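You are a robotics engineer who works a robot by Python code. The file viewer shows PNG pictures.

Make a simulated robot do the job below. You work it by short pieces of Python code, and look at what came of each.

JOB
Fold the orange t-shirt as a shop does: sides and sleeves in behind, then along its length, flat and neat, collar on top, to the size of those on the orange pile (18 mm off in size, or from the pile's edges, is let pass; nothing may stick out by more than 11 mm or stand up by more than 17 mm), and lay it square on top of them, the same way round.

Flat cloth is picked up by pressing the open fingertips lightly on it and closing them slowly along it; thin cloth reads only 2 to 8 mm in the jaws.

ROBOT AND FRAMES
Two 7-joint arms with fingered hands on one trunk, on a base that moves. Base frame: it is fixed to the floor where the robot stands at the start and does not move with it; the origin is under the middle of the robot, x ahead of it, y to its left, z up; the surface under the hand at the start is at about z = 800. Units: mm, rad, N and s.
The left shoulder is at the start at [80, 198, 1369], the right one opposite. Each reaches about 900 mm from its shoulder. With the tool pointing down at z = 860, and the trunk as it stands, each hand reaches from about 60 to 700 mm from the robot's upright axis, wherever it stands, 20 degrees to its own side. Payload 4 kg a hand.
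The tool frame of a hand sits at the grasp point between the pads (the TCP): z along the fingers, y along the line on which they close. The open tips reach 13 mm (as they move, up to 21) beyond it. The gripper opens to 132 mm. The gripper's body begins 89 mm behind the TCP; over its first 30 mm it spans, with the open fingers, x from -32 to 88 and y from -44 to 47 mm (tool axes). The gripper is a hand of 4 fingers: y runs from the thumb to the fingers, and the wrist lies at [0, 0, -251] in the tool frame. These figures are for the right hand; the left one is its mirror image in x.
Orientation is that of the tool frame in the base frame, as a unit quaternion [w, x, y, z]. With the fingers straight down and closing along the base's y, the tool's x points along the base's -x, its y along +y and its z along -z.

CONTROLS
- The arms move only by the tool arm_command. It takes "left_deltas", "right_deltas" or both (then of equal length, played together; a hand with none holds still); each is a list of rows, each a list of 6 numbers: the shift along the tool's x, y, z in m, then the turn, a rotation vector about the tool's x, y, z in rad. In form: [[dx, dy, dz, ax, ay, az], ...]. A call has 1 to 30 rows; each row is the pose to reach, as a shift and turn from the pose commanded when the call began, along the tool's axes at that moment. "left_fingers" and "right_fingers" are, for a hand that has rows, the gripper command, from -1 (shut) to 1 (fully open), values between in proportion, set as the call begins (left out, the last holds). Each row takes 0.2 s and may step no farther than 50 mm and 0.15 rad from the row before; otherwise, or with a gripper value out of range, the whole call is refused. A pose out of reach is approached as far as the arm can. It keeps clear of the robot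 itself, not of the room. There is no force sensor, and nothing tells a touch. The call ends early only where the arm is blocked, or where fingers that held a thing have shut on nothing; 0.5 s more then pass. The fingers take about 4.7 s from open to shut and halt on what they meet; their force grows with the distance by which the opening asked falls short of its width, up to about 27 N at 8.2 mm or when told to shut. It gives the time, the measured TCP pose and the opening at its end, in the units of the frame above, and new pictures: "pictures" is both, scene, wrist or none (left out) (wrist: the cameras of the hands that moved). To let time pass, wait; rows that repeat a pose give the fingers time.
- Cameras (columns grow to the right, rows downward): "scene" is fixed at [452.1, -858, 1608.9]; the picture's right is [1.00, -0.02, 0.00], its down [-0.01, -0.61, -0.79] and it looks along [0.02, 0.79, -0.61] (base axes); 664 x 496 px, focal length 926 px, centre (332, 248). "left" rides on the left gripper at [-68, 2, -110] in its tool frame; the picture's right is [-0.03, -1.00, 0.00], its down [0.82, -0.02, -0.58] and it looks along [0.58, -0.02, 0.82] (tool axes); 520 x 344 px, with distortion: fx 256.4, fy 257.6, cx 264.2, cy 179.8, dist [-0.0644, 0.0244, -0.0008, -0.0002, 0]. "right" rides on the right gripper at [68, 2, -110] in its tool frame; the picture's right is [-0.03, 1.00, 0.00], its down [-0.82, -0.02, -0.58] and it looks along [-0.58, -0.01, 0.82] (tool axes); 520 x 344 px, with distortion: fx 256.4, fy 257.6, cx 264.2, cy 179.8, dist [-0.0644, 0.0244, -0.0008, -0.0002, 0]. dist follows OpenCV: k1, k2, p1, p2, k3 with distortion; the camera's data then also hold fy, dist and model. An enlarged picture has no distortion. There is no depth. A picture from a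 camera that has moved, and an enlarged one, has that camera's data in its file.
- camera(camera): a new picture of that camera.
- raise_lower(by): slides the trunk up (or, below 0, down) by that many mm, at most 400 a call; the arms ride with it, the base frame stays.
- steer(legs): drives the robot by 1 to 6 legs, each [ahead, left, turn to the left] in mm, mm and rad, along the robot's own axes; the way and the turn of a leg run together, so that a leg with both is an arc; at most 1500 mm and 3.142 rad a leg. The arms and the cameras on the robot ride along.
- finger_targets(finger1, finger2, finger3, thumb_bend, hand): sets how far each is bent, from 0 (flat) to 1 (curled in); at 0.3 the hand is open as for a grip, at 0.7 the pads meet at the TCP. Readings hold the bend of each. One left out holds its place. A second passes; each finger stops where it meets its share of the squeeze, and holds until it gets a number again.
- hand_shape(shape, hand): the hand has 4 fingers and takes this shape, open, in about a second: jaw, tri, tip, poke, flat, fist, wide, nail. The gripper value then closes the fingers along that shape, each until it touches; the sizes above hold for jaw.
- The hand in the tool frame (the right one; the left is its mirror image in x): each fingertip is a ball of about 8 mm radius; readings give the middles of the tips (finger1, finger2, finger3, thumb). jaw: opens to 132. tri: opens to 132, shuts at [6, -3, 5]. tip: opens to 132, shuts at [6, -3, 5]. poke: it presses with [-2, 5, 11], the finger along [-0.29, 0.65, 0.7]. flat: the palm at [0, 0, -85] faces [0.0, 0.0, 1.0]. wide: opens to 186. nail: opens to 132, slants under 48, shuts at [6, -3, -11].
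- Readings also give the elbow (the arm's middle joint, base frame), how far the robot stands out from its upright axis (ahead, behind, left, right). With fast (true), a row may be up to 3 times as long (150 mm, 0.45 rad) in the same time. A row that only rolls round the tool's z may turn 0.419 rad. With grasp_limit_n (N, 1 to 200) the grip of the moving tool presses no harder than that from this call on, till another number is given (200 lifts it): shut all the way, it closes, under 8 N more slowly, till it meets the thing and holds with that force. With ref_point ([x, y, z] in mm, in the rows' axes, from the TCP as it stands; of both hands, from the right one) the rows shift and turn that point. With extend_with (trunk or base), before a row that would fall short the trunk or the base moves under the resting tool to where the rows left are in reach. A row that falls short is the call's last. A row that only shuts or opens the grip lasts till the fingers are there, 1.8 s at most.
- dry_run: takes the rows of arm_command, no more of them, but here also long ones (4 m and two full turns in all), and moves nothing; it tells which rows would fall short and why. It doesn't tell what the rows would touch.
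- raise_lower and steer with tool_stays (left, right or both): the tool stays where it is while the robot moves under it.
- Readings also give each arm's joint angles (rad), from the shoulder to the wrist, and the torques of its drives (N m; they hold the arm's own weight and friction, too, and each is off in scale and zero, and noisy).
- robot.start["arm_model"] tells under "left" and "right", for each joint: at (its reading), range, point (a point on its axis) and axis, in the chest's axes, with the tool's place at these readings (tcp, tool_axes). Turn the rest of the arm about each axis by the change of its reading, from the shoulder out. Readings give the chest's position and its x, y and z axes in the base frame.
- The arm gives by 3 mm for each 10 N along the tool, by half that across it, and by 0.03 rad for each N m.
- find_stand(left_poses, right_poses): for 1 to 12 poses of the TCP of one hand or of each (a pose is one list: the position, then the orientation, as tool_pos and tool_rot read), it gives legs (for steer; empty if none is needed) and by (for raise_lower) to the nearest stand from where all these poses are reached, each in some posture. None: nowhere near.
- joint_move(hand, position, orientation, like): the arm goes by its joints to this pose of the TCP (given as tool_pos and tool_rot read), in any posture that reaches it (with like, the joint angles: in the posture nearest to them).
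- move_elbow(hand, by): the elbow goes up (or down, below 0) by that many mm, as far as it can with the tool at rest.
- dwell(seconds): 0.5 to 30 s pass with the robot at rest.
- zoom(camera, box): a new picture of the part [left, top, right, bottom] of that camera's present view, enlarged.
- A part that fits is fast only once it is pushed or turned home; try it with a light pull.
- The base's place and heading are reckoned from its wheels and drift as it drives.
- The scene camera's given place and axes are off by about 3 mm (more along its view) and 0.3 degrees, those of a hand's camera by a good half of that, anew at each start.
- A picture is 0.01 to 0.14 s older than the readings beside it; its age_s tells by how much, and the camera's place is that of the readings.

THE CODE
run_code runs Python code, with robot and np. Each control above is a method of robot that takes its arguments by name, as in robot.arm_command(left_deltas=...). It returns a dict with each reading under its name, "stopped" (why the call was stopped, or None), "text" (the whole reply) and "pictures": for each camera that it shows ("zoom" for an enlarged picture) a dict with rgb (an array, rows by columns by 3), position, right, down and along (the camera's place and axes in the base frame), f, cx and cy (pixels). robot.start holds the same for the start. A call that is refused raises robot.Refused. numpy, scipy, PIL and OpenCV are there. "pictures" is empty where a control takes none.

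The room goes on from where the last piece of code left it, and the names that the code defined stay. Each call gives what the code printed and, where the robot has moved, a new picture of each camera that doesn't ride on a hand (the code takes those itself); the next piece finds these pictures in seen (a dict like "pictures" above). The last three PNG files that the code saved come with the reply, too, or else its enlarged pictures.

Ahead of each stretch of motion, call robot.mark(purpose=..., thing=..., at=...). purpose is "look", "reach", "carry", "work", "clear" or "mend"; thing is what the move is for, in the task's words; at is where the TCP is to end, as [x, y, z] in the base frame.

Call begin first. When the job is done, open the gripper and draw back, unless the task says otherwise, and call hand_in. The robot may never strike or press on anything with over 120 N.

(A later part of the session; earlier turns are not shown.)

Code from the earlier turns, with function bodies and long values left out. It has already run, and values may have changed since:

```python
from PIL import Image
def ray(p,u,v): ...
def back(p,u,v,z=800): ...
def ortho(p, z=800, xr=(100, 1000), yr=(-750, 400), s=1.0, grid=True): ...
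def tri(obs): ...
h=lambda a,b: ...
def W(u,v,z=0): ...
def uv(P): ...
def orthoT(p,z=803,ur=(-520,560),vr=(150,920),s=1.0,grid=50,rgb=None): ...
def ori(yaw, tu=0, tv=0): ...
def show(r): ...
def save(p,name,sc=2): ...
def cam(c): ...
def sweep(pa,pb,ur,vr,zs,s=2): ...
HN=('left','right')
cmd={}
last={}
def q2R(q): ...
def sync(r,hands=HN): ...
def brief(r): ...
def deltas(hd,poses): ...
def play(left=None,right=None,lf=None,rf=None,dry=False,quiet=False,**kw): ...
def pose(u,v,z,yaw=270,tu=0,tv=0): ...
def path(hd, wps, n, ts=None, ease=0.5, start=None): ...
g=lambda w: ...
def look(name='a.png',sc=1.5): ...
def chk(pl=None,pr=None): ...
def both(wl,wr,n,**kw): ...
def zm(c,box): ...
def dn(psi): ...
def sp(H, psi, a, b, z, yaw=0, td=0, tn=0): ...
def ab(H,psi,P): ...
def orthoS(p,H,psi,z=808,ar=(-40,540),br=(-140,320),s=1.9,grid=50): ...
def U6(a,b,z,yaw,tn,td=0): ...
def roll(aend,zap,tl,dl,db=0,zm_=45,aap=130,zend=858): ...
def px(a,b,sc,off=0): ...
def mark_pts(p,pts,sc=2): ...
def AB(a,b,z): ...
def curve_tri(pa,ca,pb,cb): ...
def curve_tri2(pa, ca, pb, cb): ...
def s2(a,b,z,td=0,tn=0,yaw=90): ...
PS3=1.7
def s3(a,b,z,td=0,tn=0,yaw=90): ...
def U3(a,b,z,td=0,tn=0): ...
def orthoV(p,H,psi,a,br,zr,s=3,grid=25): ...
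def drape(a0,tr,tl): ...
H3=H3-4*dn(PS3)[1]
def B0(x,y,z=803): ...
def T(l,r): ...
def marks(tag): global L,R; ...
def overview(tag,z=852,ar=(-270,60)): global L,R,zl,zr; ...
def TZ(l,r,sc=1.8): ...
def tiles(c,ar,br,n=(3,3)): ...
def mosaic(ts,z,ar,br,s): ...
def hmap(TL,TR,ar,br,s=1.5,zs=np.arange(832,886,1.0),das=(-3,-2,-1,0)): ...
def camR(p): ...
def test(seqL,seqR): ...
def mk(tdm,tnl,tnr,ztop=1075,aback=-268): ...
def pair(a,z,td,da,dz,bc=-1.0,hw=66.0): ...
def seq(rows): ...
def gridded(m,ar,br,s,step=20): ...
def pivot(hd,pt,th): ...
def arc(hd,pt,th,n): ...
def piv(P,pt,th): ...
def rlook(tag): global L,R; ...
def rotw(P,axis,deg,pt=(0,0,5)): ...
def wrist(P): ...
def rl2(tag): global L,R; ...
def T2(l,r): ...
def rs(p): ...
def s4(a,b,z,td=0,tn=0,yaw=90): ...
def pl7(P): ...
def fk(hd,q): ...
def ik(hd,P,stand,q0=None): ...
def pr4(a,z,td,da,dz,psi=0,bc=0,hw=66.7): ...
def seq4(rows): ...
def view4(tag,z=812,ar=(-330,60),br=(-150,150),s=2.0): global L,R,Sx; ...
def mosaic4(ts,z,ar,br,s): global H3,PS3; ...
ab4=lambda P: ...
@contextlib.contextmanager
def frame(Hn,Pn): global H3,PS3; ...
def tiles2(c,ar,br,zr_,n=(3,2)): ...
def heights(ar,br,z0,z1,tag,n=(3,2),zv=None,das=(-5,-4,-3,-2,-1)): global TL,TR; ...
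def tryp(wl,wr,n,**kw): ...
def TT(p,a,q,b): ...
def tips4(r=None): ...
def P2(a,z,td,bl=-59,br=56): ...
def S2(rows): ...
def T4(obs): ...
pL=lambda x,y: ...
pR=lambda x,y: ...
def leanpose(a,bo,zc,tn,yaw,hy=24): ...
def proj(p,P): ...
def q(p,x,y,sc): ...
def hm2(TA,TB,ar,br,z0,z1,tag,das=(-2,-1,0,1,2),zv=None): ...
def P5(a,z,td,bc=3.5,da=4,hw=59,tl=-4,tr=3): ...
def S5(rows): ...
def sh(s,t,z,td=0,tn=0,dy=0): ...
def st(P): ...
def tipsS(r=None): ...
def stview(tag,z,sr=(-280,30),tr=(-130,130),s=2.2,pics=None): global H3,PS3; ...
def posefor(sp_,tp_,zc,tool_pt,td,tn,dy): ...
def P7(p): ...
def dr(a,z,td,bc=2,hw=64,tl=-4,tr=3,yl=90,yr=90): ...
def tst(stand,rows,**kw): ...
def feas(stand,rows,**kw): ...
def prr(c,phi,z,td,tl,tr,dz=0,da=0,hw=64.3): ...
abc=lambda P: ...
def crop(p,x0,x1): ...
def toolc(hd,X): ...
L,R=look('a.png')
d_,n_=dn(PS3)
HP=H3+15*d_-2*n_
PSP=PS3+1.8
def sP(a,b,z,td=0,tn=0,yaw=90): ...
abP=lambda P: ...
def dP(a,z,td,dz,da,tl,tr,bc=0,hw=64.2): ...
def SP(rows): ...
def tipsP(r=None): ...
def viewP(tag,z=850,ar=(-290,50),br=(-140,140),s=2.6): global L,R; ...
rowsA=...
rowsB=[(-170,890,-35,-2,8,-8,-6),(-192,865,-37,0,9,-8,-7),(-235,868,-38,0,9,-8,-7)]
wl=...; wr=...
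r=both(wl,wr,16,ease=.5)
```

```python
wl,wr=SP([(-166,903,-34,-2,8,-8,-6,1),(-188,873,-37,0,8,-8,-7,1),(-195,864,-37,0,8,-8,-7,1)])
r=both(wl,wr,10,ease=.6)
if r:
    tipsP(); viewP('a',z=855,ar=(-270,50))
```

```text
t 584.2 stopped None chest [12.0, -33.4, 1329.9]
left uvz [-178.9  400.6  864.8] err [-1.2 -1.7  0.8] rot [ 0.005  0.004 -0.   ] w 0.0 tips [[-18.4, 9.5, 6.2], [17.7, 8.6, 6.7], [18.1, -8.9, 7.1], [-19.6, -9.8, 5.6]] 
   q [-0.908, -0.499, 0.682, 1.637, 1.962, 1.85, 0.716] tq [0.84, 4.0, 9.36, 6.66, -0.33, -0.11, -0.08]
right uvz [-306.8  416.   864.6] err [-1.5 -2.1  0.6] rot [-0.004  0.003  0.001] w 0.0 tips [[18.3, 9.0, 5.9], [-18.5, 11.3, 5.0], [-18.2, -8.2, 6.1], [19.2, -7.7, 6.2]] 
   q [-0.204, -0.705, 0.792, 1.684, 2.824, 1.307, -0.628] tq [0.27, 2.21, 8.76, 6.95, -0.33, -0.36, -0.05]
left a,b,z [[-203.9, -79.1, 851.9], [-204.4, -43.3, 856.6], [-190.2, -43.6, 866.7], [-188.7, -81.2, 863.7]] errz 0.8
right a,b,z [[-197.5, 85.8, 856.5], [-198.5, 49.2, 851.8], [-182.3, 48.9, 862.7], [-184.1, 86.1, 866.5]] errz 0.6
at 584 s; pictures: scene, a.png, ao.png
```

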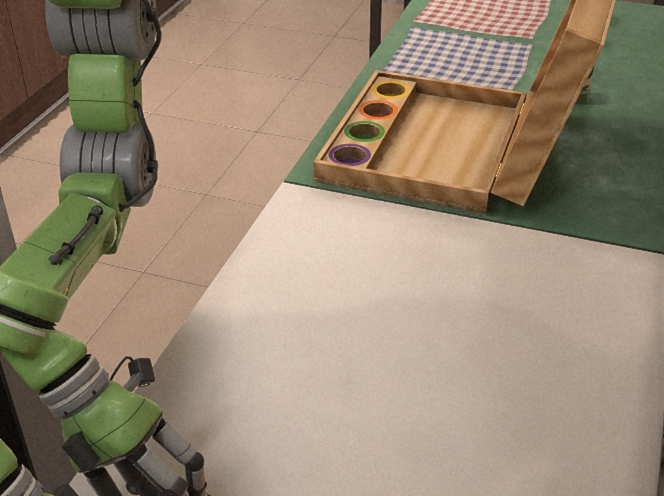

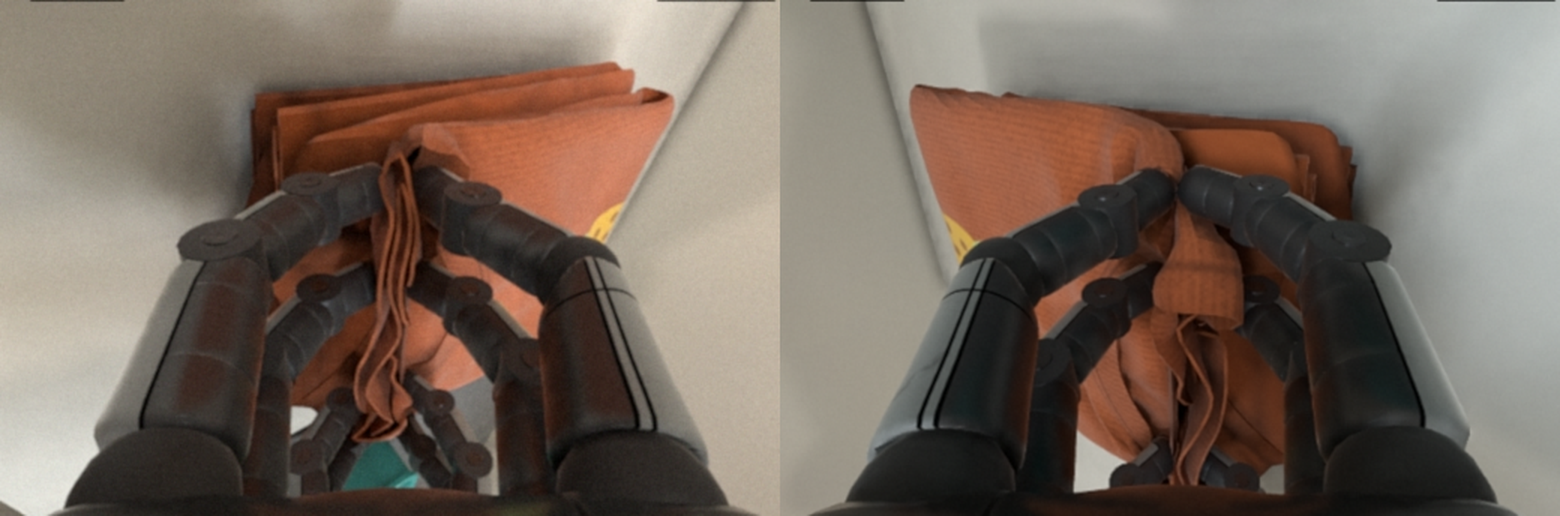

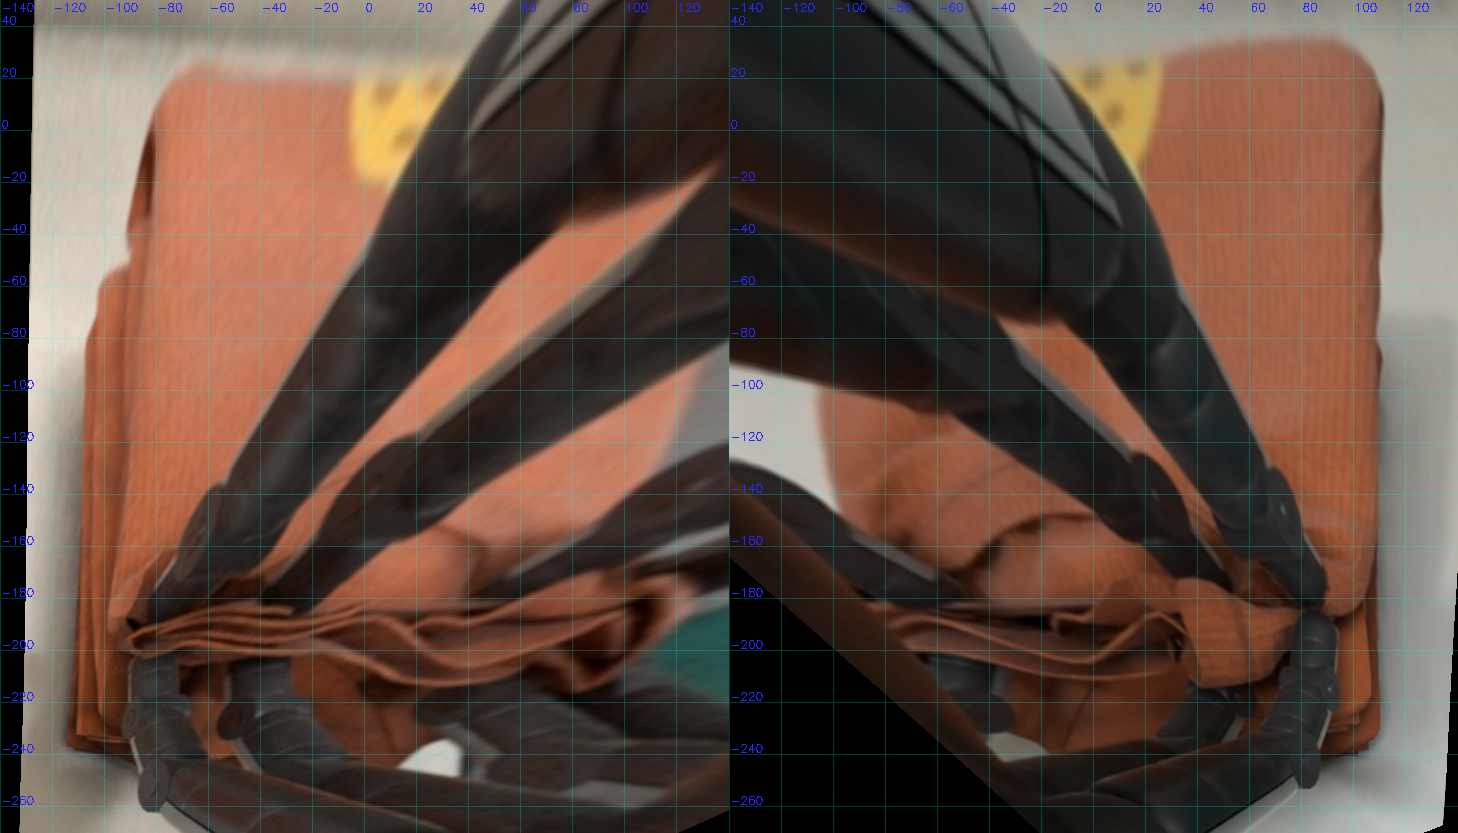

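```python
zl1=zm('left',[375,115,435,175]); zr1=zm('right',[90,125,150,185]); zl2=zm('left',[385,30,465,85]); zr2=zm('right',[75,40,165,100])
Image.fromarray(np.vstack([np.hstack([zl1['rgb'],zr1['rgb']]),np.hstack([zl2['rgb'],zr2['rgb']])])).resize((1560,1041),Image.LANCZOS).save('a.png')
print(abP(L['position']),abP(R['position']))
```

```text
[-264.7 -144.1  941.2] [-262.1  123.7  958. ]
at 584 s; pictures: a.png
```

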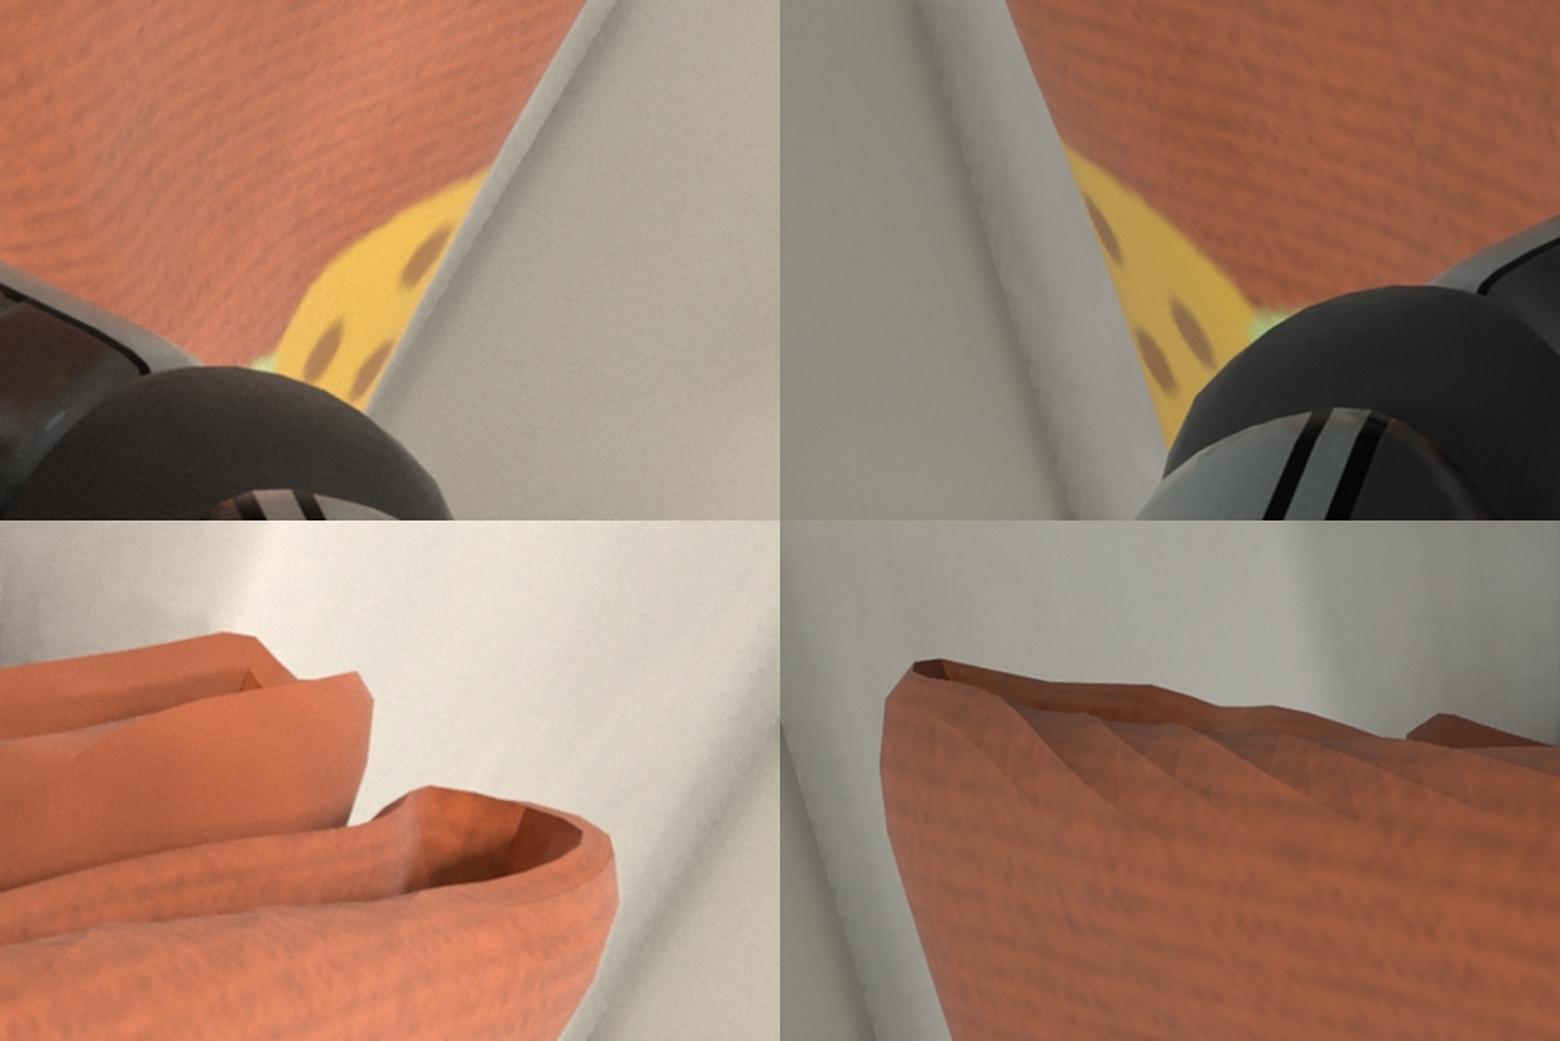

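```python
X,res=tri([(zl1,px(373,372,1.5)),(zr1,px(1155-780,360,1.5))]); print('centre dot',abP(X),res)
for z_ in (858.,863.,868.): print(z_,'L sil',abP(back(zl1,*px(440,260,1.5),z_)),abP(back(zl2,*px(618,900-520,1.5),z_)),'R sil',abP(back(zr1,*px(1100-780,240,1.5),z_)),abP(back(zr2,*px(881-780,765-520,1.5),z_)))
for z_ in (838.,842.,846.): print(z_,'L loop bottom',abP(back(zl2,*px(430,788-520,1.5),z_)))
for z_ in (850.,856.,862.): print(z_,'L loop end',abP(back(zl2,*px(575,815-520,1.5),z_)),'R',abP(back(zr2,*px(920-780,660-520,1.5),z_)))
for z_ in (825.,831.,837.): print(z_,'pile top corner',abP(back(zl2,*px(357,672-520,1.5),z_)),abP(back(zl2,*px(372,700-520,1.5),z_)))
```

```text
centre dot [ -8.3  11.8 864.3] [0.6 0.6]
858.0 L sil [ 12.3   5.9 858. ] [ 11.7 -75.2 858. ] R sil [ 16.7  18.  858. ] [ 22.1 100.6 858. ]
863.0 L sil [ -4.4  -3.1 863. ] [ -4.9 -79.3 863. ] R sil [  2.8  23.3 863. ] [  7.9 101.8 863. ]
868.0 L sil [-21.  -12.1 868. ] [-21.5 -83.5 868. ] R sil [-11.1  28.6 868. ] [ -6.3 102.9 868. ]
838.0 L loop bottom [  7.7 -80.5 838. ]
842.0 L loop bottom [ -2.9 -83.  842. ]
846.0 L loop bottom [-13.4 -85.5 846. ]
850.0 L loop end [ 13.3 -80.6 850. ] R [ 24.9 110.7 850. ]
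856.0 L loop end [ -4.9 -84.8 856. ] R [  9.  111.4 856. ]
862.0 L loop end [-23.2 -89.  862. ] R [ -7.  112.2 862. ]
825.0 pile top corner [ 10.4 -87.8 825. ] [ 16.9 -84.4 825. ]
831.0 pile top corner [ -3.8 -90.7 831. ] [  2.3 -87.5 831. ]
837.0 pile top corner [-18.  -93.6 837. ] [-12.2 -90.6 837. ]
at 584 s; pictures: none, as the robot has not moved
```

```python
for z_ in (808.,814.,820.): print(z_,'R low corner',abP(back(zr2,*px(1440-780,714-520,1.5),z_)),'L low corner',abP(back(zl2,*px(240,634-520,1.5),z_)))
zl3=zm('left',[150,30,330,150]); zr3=zm('right',[220,50,400,170])
Image.fromarray(np.hstack([zl3['rgb'],zr3['rgb']])).resize((1872,625),Image.LANCZOS).save('a.png')
with frame(HP,PSP): Image.fromarray(np.hstack([gridded(mosaic([p],z_,(-270,50),(-140,140),2.4),(-270,50),(-140,140),2.4) for p,z_ in ((L,832),(R,832),(R,812))])).save('b.png')
```

```text
808.0 R low corner [ -7.7 105.  808. ] L low corner [ 18.3 -86.6 808. ]
814.0 R low corner [-17.8 105.8 814. ] L low corner [  5.6 -89.2 814. ]
820.0 R low corner [-28.  106.5 820. ] L low corner [ -7.2 -91.8 820. ]
at 584 s; pictures: a.png
```

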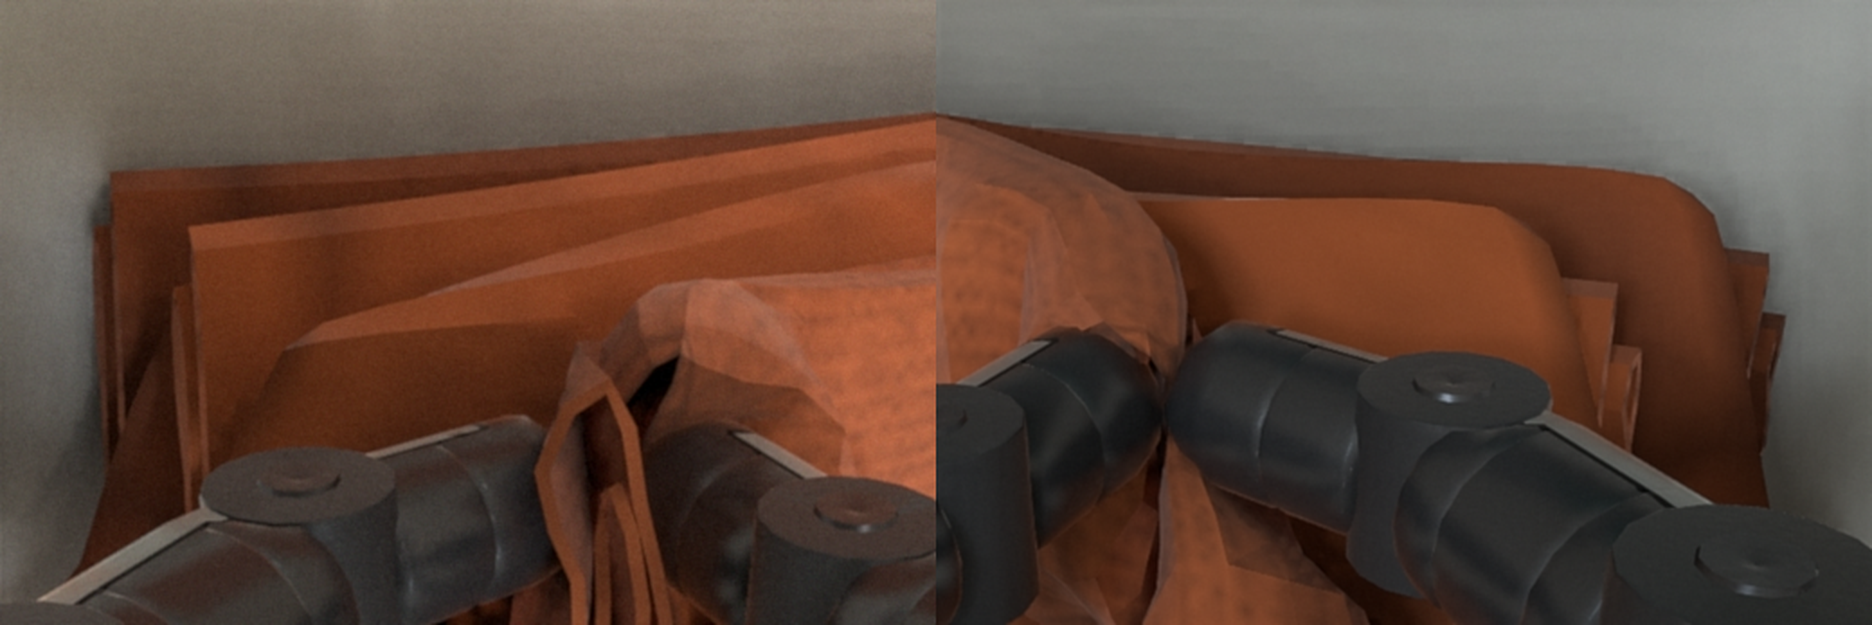

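```python
wl,wr=SP([(-197.5,864,-37,0,13.5,-8,-7,-3)])
r=both(wl,wr,4,ease=.6)
if r:
    tipsP(); viewP('a',z=860,ar=(-270,50))
    zl1=zm('left',[375,115,435,175]); zr1=zm('right',[90,125,150,185]); zl2=zm('left',[385,30,465,85]); zr2=zm('right',[75,40,165,100])
    Image.fromarray(np.vstack([np.hstack([zl1['rgb'],zr1['rgb']]),np.hstack([zl2['rgb'],zr2['rgb']])])).resize((1560,1041),Image.LANCZOS).save('c.png')
```

```text
t 585.3 stopped None chest [11.9, -33.7, 1329.9]
left uvz [-175.3  395.   864.6] err [-1.3 -1.9  0.6] rot [ 0.004  0.003 -0.   ] w 0.0 tips [[-18.4, 9.5, 6.2], [17.7, 8.6, 6.7], [18.1, -8.9, 7.1], [-19.6, -9.8, 5.6]] 
   q [-0.923, -0.517, 0.682, 1.653, 1.953, 1.861, 0.724] tq [0.12, 3.33, 8.58, 6.21, -0.45, -0.07, -0.01]
right uvz [-303.   416.6  864.2] err [-1.7 -1.6  0.2] rot [-0.004  0.003  0.001] w 0.0 tips [[18.3, 9.0, 5.9], [-18.5, 11.3, 5.0], [-18.2, -8.2, 6.1], [19.2, -7.7, 6.2]] 
   q [-0.222, -0.705, 0.792, 1.684, 2.813, 1.307, -0.611] tq [0.17, 2.25, 9.1, 7.29, -0.16, -0.48, -0.04]
left a,b,z [[-209.3, -83.0, 851.7], [-209.9, -47.2, 856.4], [-195.6, -47.5, 866.6], [-194.2, -85.1, 863.5]] errz 0.6
right a,b,z [[-196.7, 82.0, 856.1], [-197.7, 45.4, 851.4], [-181.6, 45.1, 862.3], [-183.3, 82.3, 866.1]] errz 0.2
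at 586 s; pictures: scene, a.png, ao.png, c.png
```

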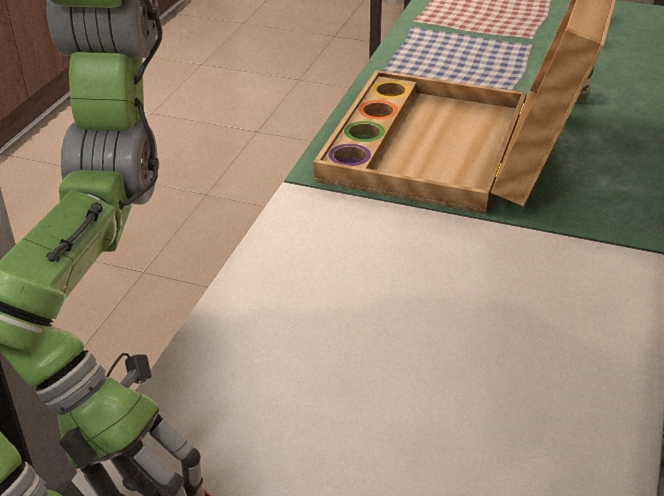

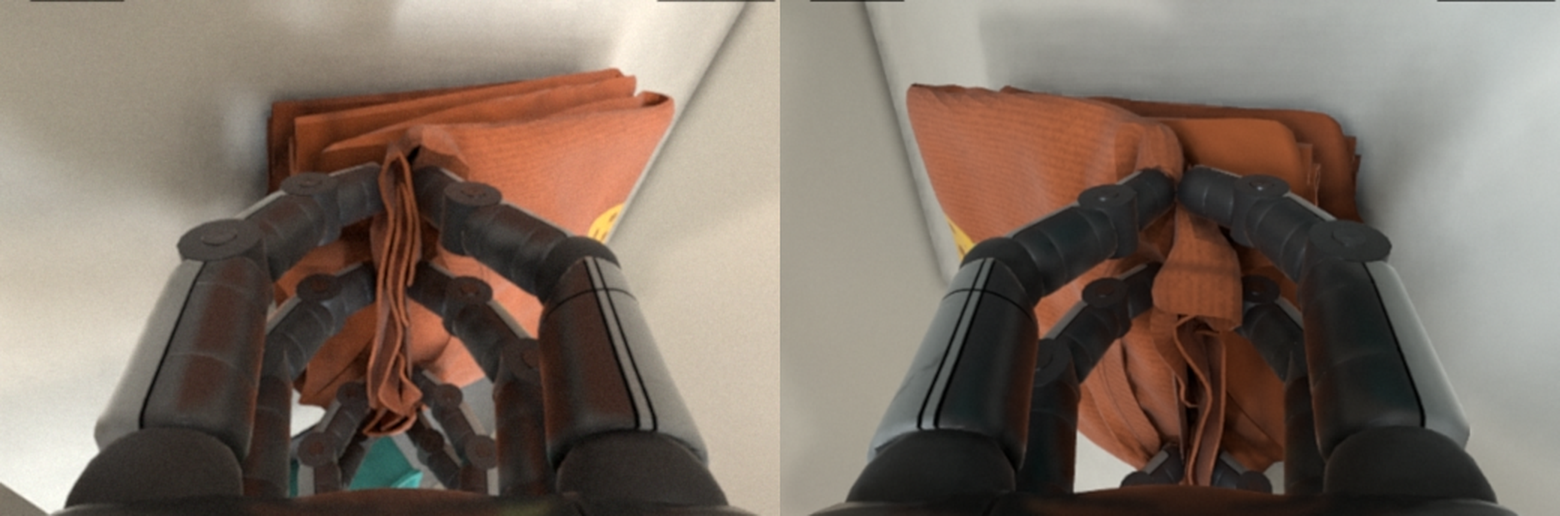

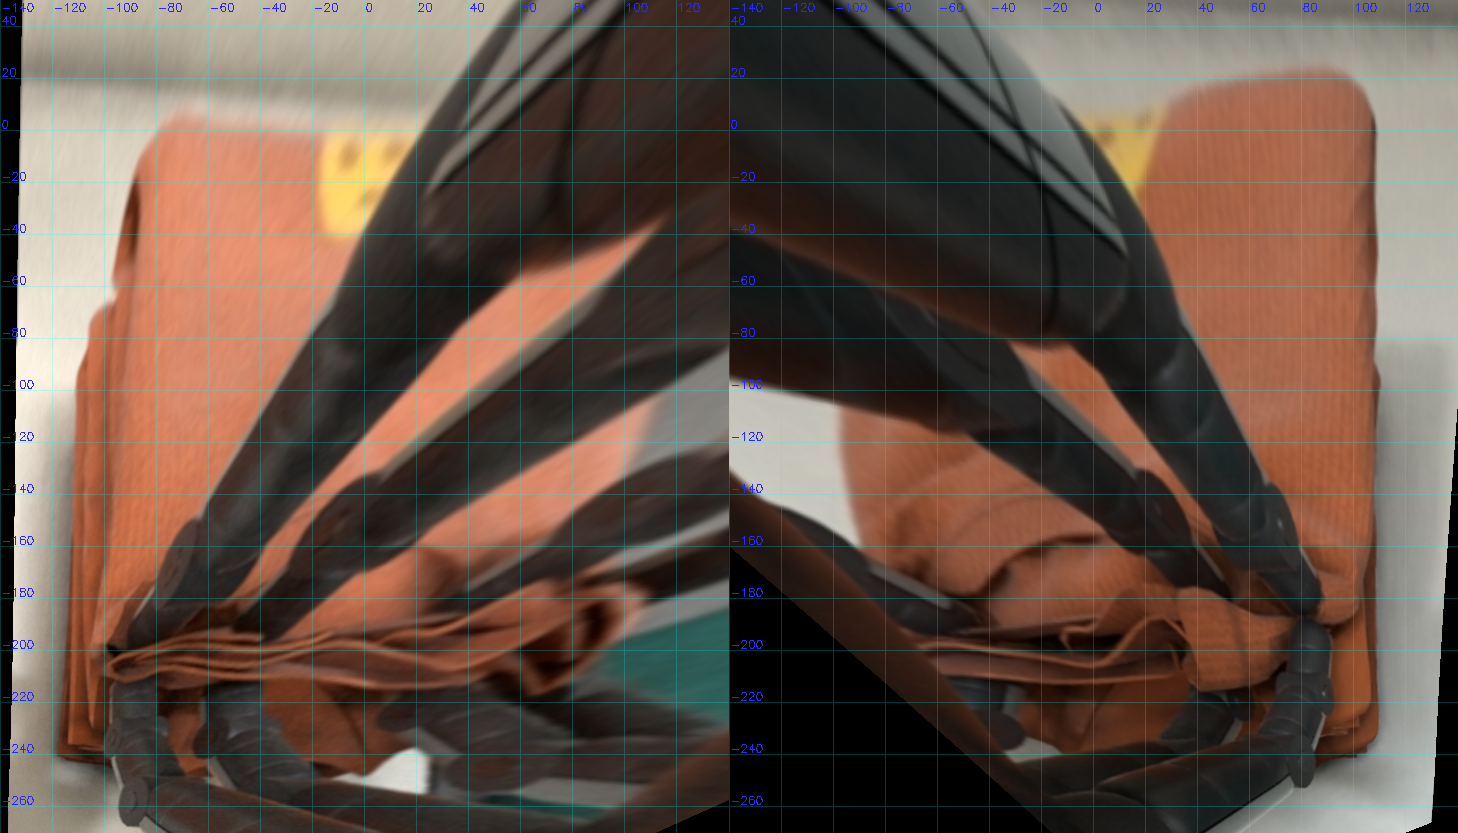

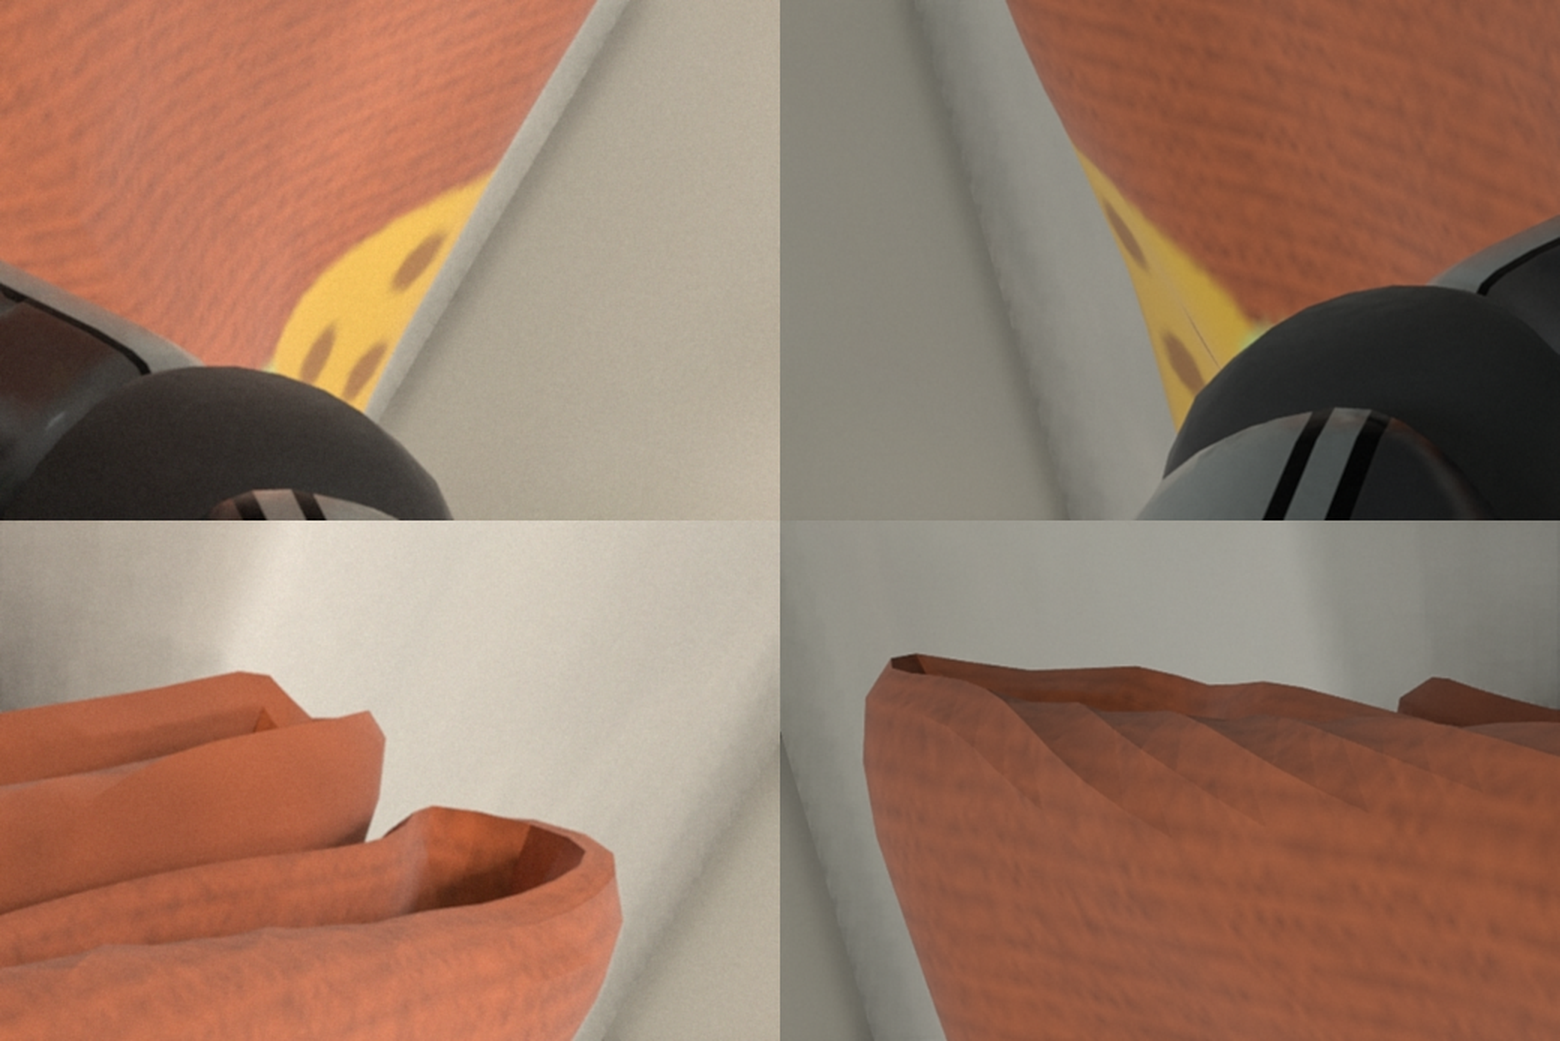

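```python
X,res=tri([(zl1,px(365,370,1.5)),(zr1,px(1186-780,364,1.5))]); print('centre dot',abP(X),res)
for z_ in (838.,842.,846.): print(z_,'L loop bottom',abP(back(zl2,*px(434,807-520,1.5),z_)))
for z_ in (850.,856.,862.): print(z_,'L loop end',abP(back(zl2,*px(578,832-520,1.5),z_)),'R',abP(back(zr2,*px(897-780,656-520,1.5),z_)))
for z_ in (831.,): print(z_,'pile top corner',abP(back(zl2,*px(371,711-520,1.5),z_)))
print('R low corner',abP(back(zr2,*px(1433-780,678-520,1.5),808.)))
```

```text
centre dot [-12.9   8.5 862.7] [0.7 0.7]
838.0 L loop bottom [  4.3 -82.6 838. ]
842.0 L loop bottom [ -6.4 -85.1 842. ]
846.0 L loop bottom [-17.  -87.7 846. ]
850.0 L loop end [  9.7 -82.9 850. ] R [ 30.2 107.  850. ]
856.0 L loop end [ -8.8 -87.2 856. ] R [ 14.  107.8 856. ]
862.0 L loop end [-27.2 -91.5 862. ] R [ -2.2 108.5 862. ]
831.0 pile top corner [ -3.3 -90.7 831. ]
R low corner [ -7.7 105.  808. ]
at 586 s; pictures: none, as the robot has not moved
```

```python
zl1=zm('left',[235,70,335,137]); zl2=zm('left',[230,125,350,205]); zl3=zm('left',[220,200,360,293])
zr1=zm('right',[200,70,300,137]); zr2=zm('right',[185,125,305,205]); zr3=zm('right',[175,210,315,303])
Image.fromarray(np.vstack([np.hstack([a['rgb'],b['rgb']]) for a,b in ((zl1,zr1),(zl2,zr2),(zl3,zr3))])).resize((1352,1353),Image.LANCZOS).save('a.png')
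```

```text
at 586 s; pictures: a.png
```

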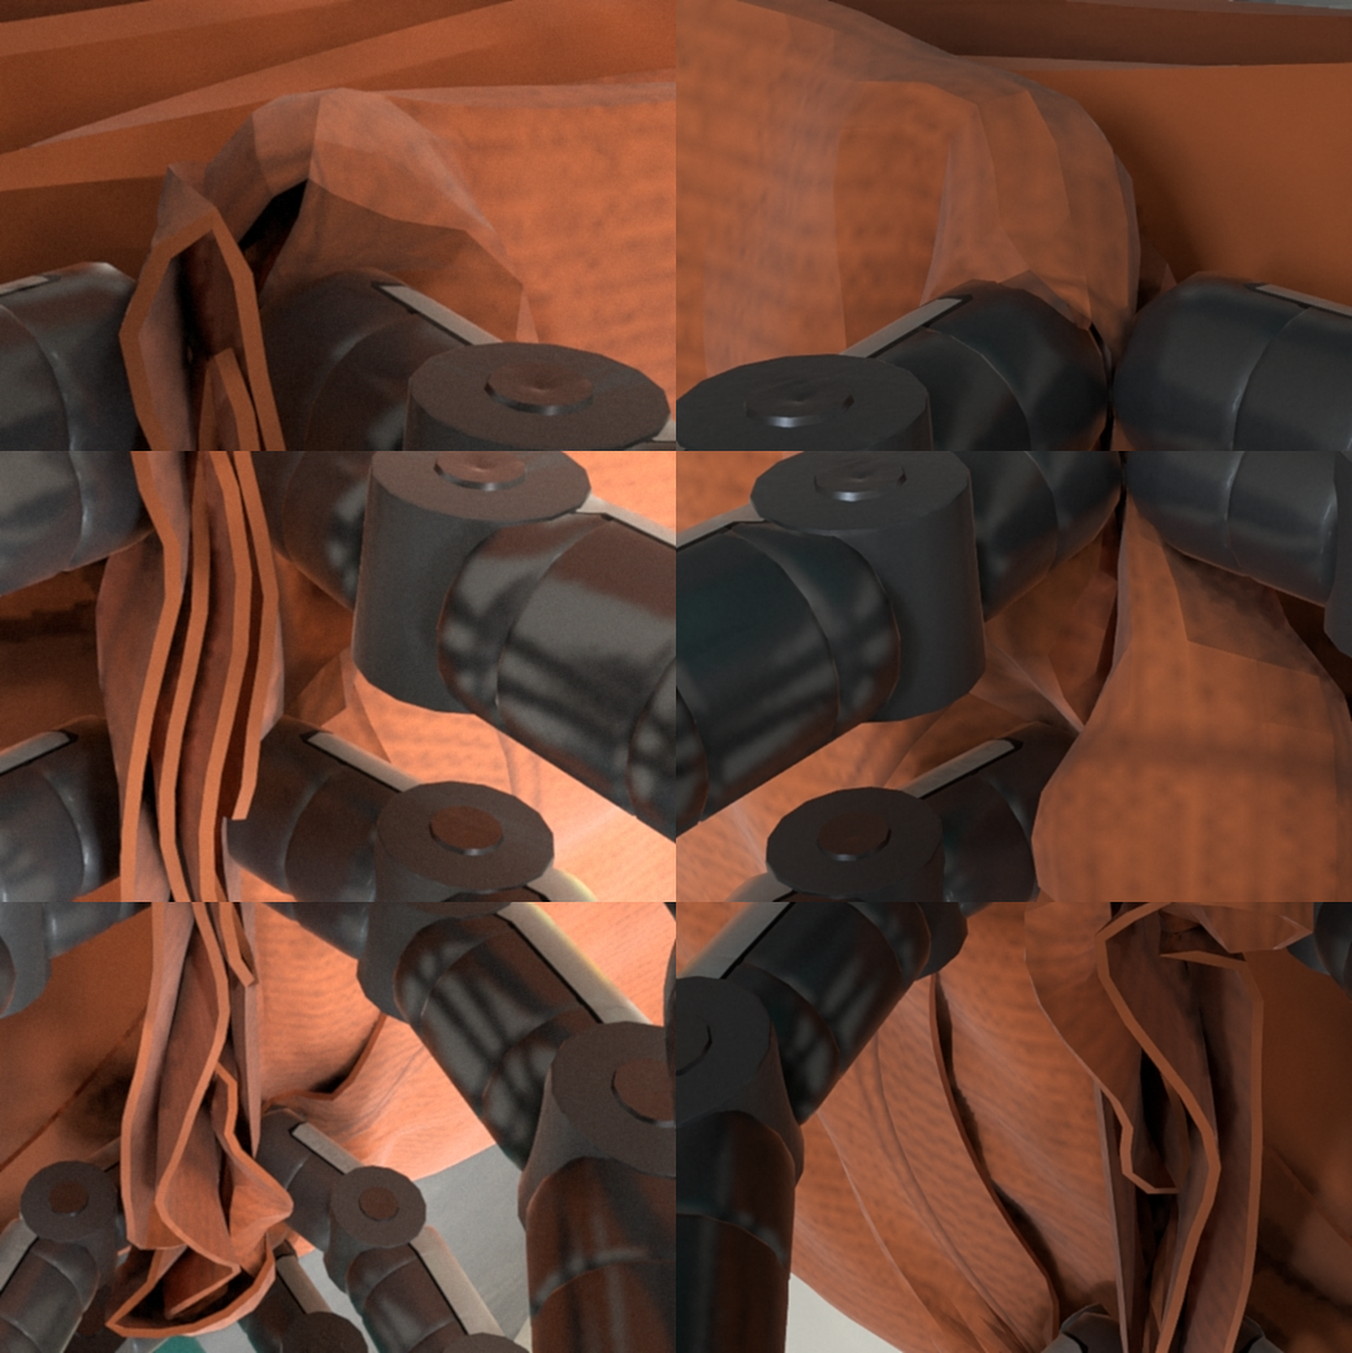

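```python
robot.mark(purpose='clear',thing='folded orange t-shirt',at=sP(-280,60,900)[0].round().tolist())
ws={hd:[(cmd[hd][0]-20.5*cmd[hd][1][:,1],cmd[hd][1])] for hd in HN}
print([abP(ws[h_][0][0]) for h_ in HN])
r=both(ws['left'],ws['right'],8,ease=0,lf=g(44),rf=g(44))
if r:
    tipsP(); viewP('a',z=860,ar=(-270,50))
    zl1=zm('left',[180,70,380,300]); zr1=zm('right',[160,70,360,300])
    Image.fromarray(np.hstack([zl1['rgb'],zr1['rgb']])).resize((1872,625),Image.LANCZOS).save('c.png')
```

```text
[array([-187.9,  -68.1,  876.3]), array([-174.4,   60.4,  876.3])]
t 588.4 stopped None chest [12.0, -33.6, 1329.9]
left uvz [-173.2  411.9  876.6] err [-1.1 -1.3  0.3] rot [ 0.005  0.004 -0.   ] w 45.1 tips [[-18.4, 29.6, 5.0], [17.9, 30.2, 4.7], [18.1, -31.1, 5.2], [-19.0, -29.8, 5.3]] 
   q [-0.864, -0.515, 0.705, 1.663, 1.972, 1.857, 0.658] tq [0.86, 4.33, 9.55, 6.99, -0.59, -0.52, -0.02]
right uvz [-301.2  432.8  876.8] err [-1.7 -1.6  0.5] rot [-0.003  0.     0.003] w 43.7 tips [[17.6, 29.5, 5.3], [-17.8, 30.1, 5.8], [-17.7, -29.8, 4.8], [18.7, -29.9, 5.3]] 
   q [-0.239, -0.661, 0.819, 1.656, 2.78, 1.361, -0.609] tq [-0.14, 3.5, 10.26, 8.06, -0.03, -0.63, -0.01]
left a,b,z [[-209.2, -83.5, 852.7], [-211.4, -47.5, 857.1], [-161.9, -49.7, 893.3], [-161.3, -86.4, 887.8]] errz 0.3
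right a,b,z [[-197.0, 81.3, 856.8], [-196.0, 46.2, 852.1], [-148.8, 43.8, 889.0], [-149.7, 80.0, 892.8]] errz 0.5
at 588 s; pictures: scene, a.png, ao.png, c.png
```

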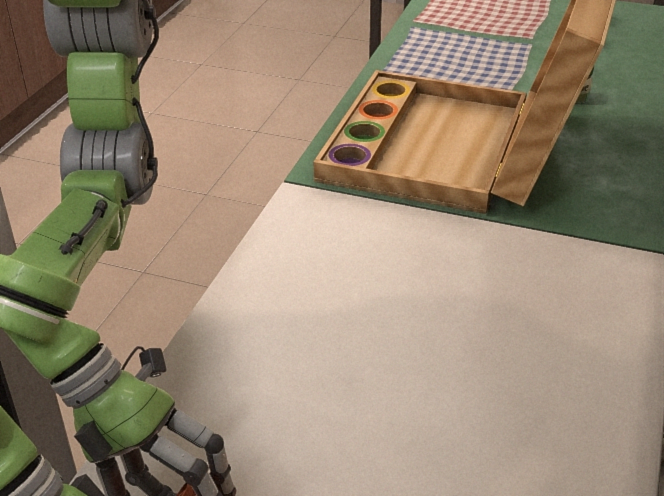

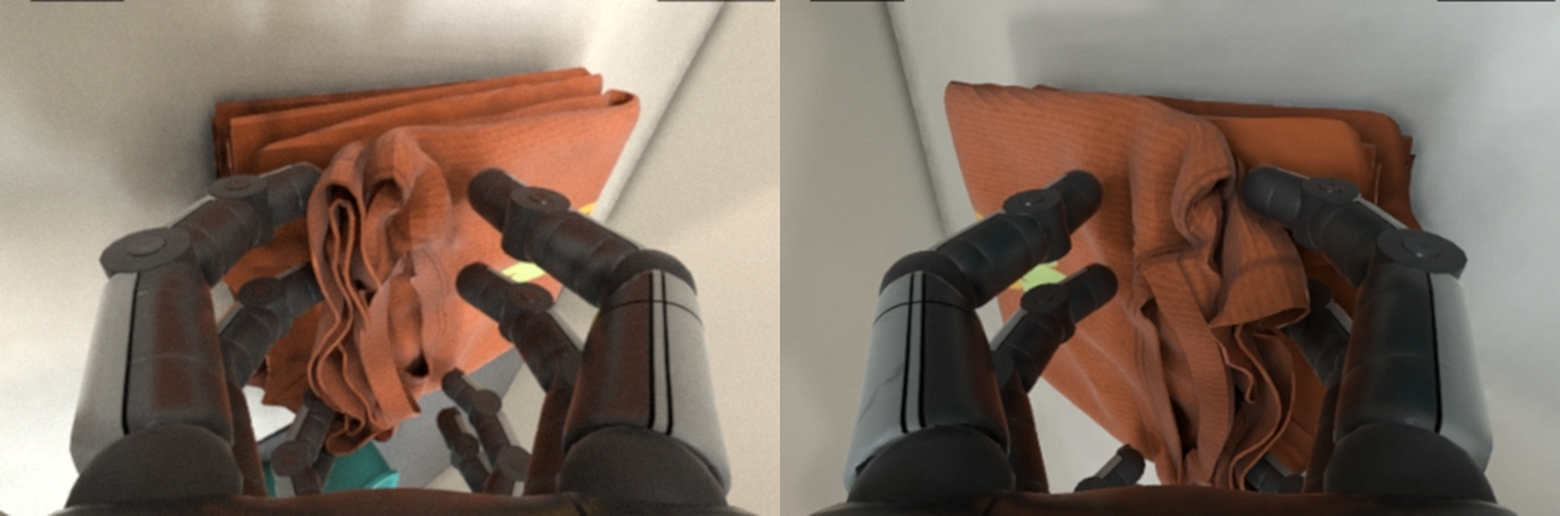

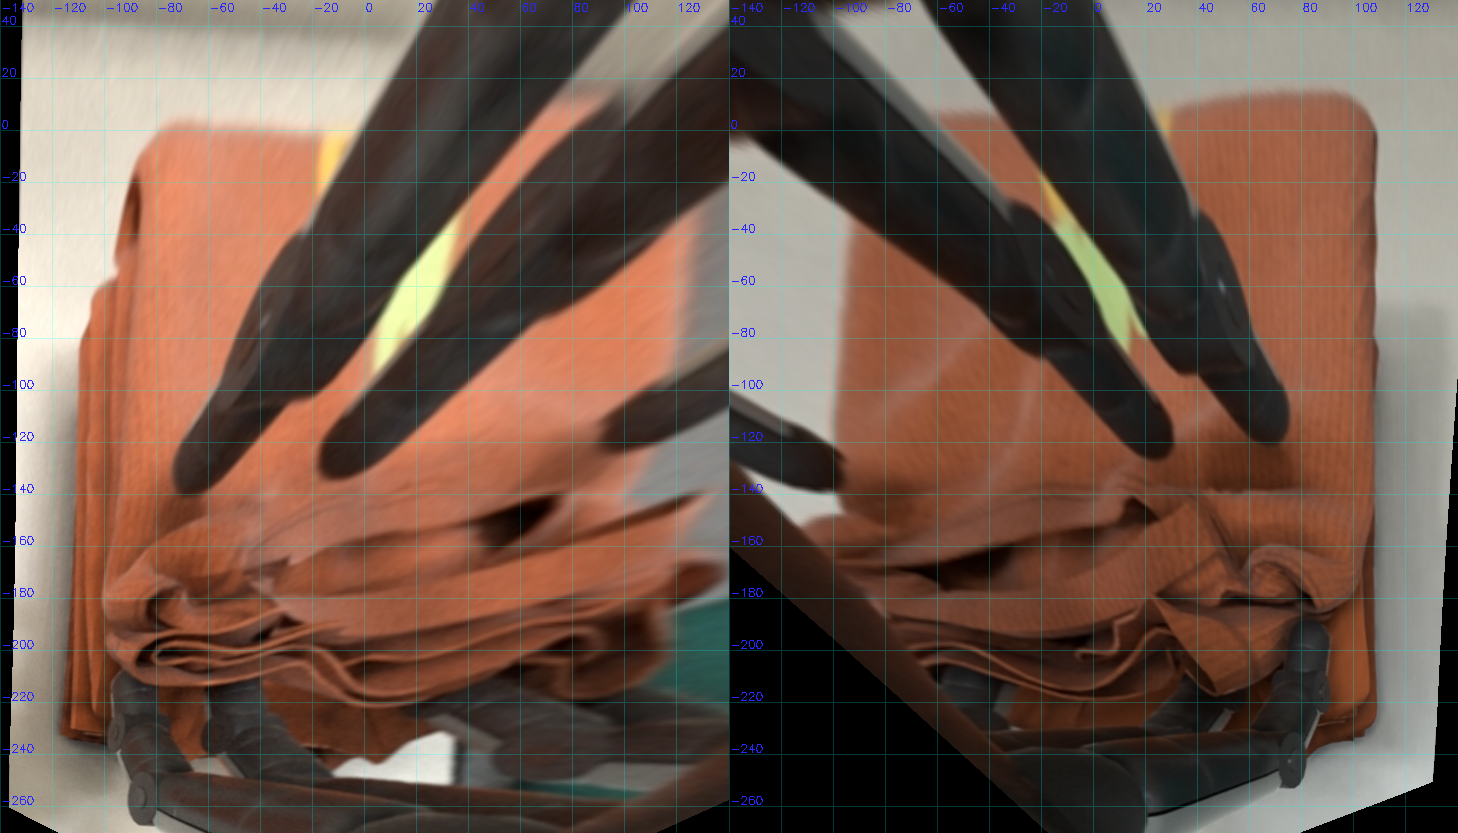

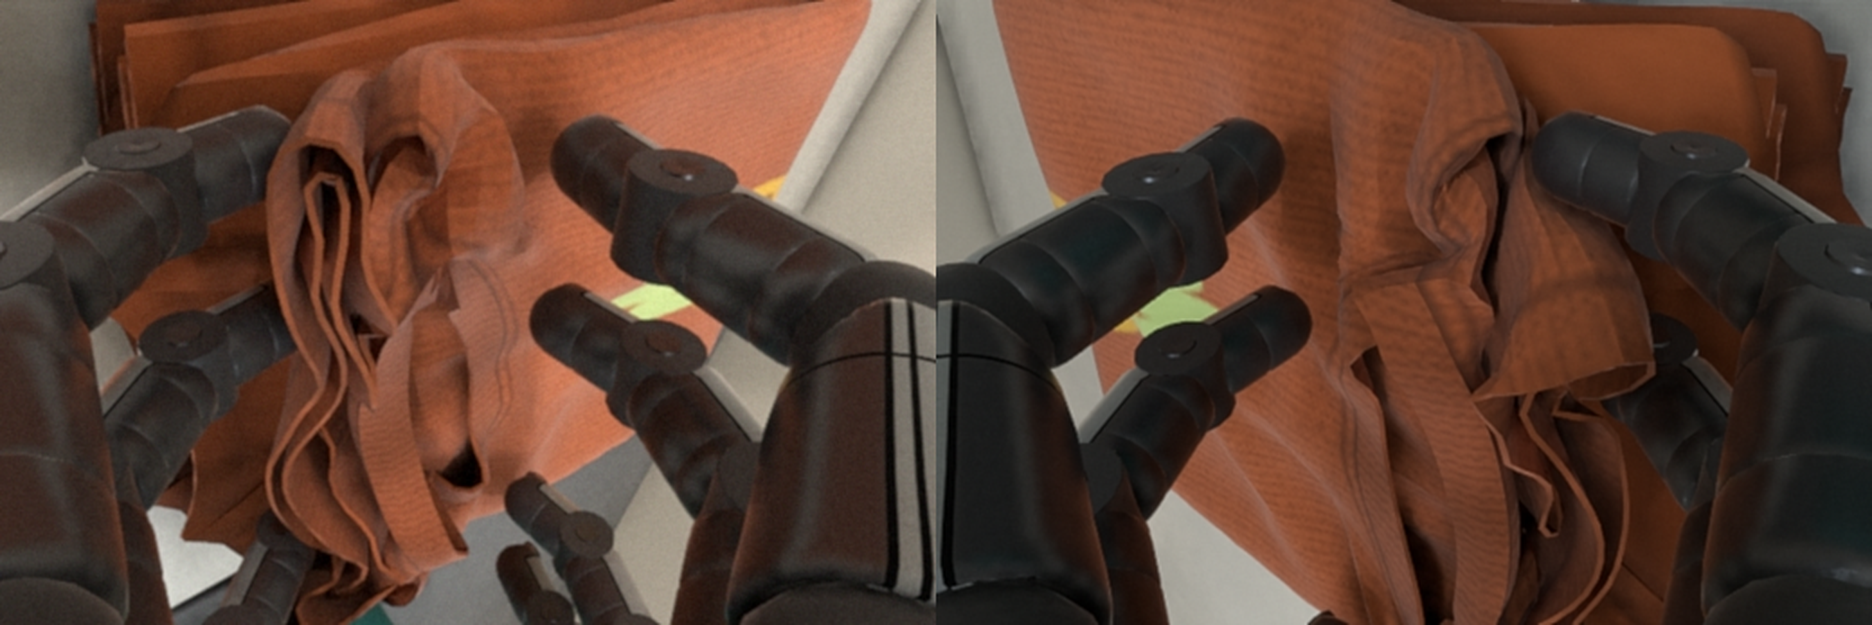

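```python
X,res=tri([(zl1,px(467,555,1.8)),(zr1,px(1351-936,290,1.8))]); print('R neck point',abP(X),res)
X,res=tri([(zl1,px(310,622,1.8)),(zr1,px(1653-936,372,1.8))]); print('R hem',abP(X),res)
for z_ in (870.,880.,890.): print(z_,'L neck',abP(back(zl1,*px(448,280,1.8),z_)),'L shoulder',abP(back(zl1,*px(425,135,1.8),z_)),'R shoulder',abP(back(zr1,*px(1515-936,130,1.8),z_)))
zl2=zm('left',[235,150,315,290]); zr2=zm('right',[215,230,335,335])
Image.fromarray(np.hstack([zl2['rgb'],zr2['rgb']])).resize((1872,625),Image.LANCZOS).save('c.png')
```

```text
R neck point [-168.2   58.1  885.8] [1.4 1.4]
R hem [-220.9   56.3  875.1] [0.3 0.3]
870.0 L neck [-177.6  -51.9  870. ] L shoulder [-186.9  -89.8  870. ] R shoulder [-189.9   88.8  870. ]
880.0 L neck [-186.7  -63.6  880. ] L shoulder [-194.9  -96.9  880. ] R shoulder [-195.4   91.8  880. ]
890.0 L neck [-195.8  -75.3  890. ] L shoulder [-202.9 -104.1  890. ] R shoulder [-200.9   94.8  890. ]
at 588 s; pictures: c.png
```

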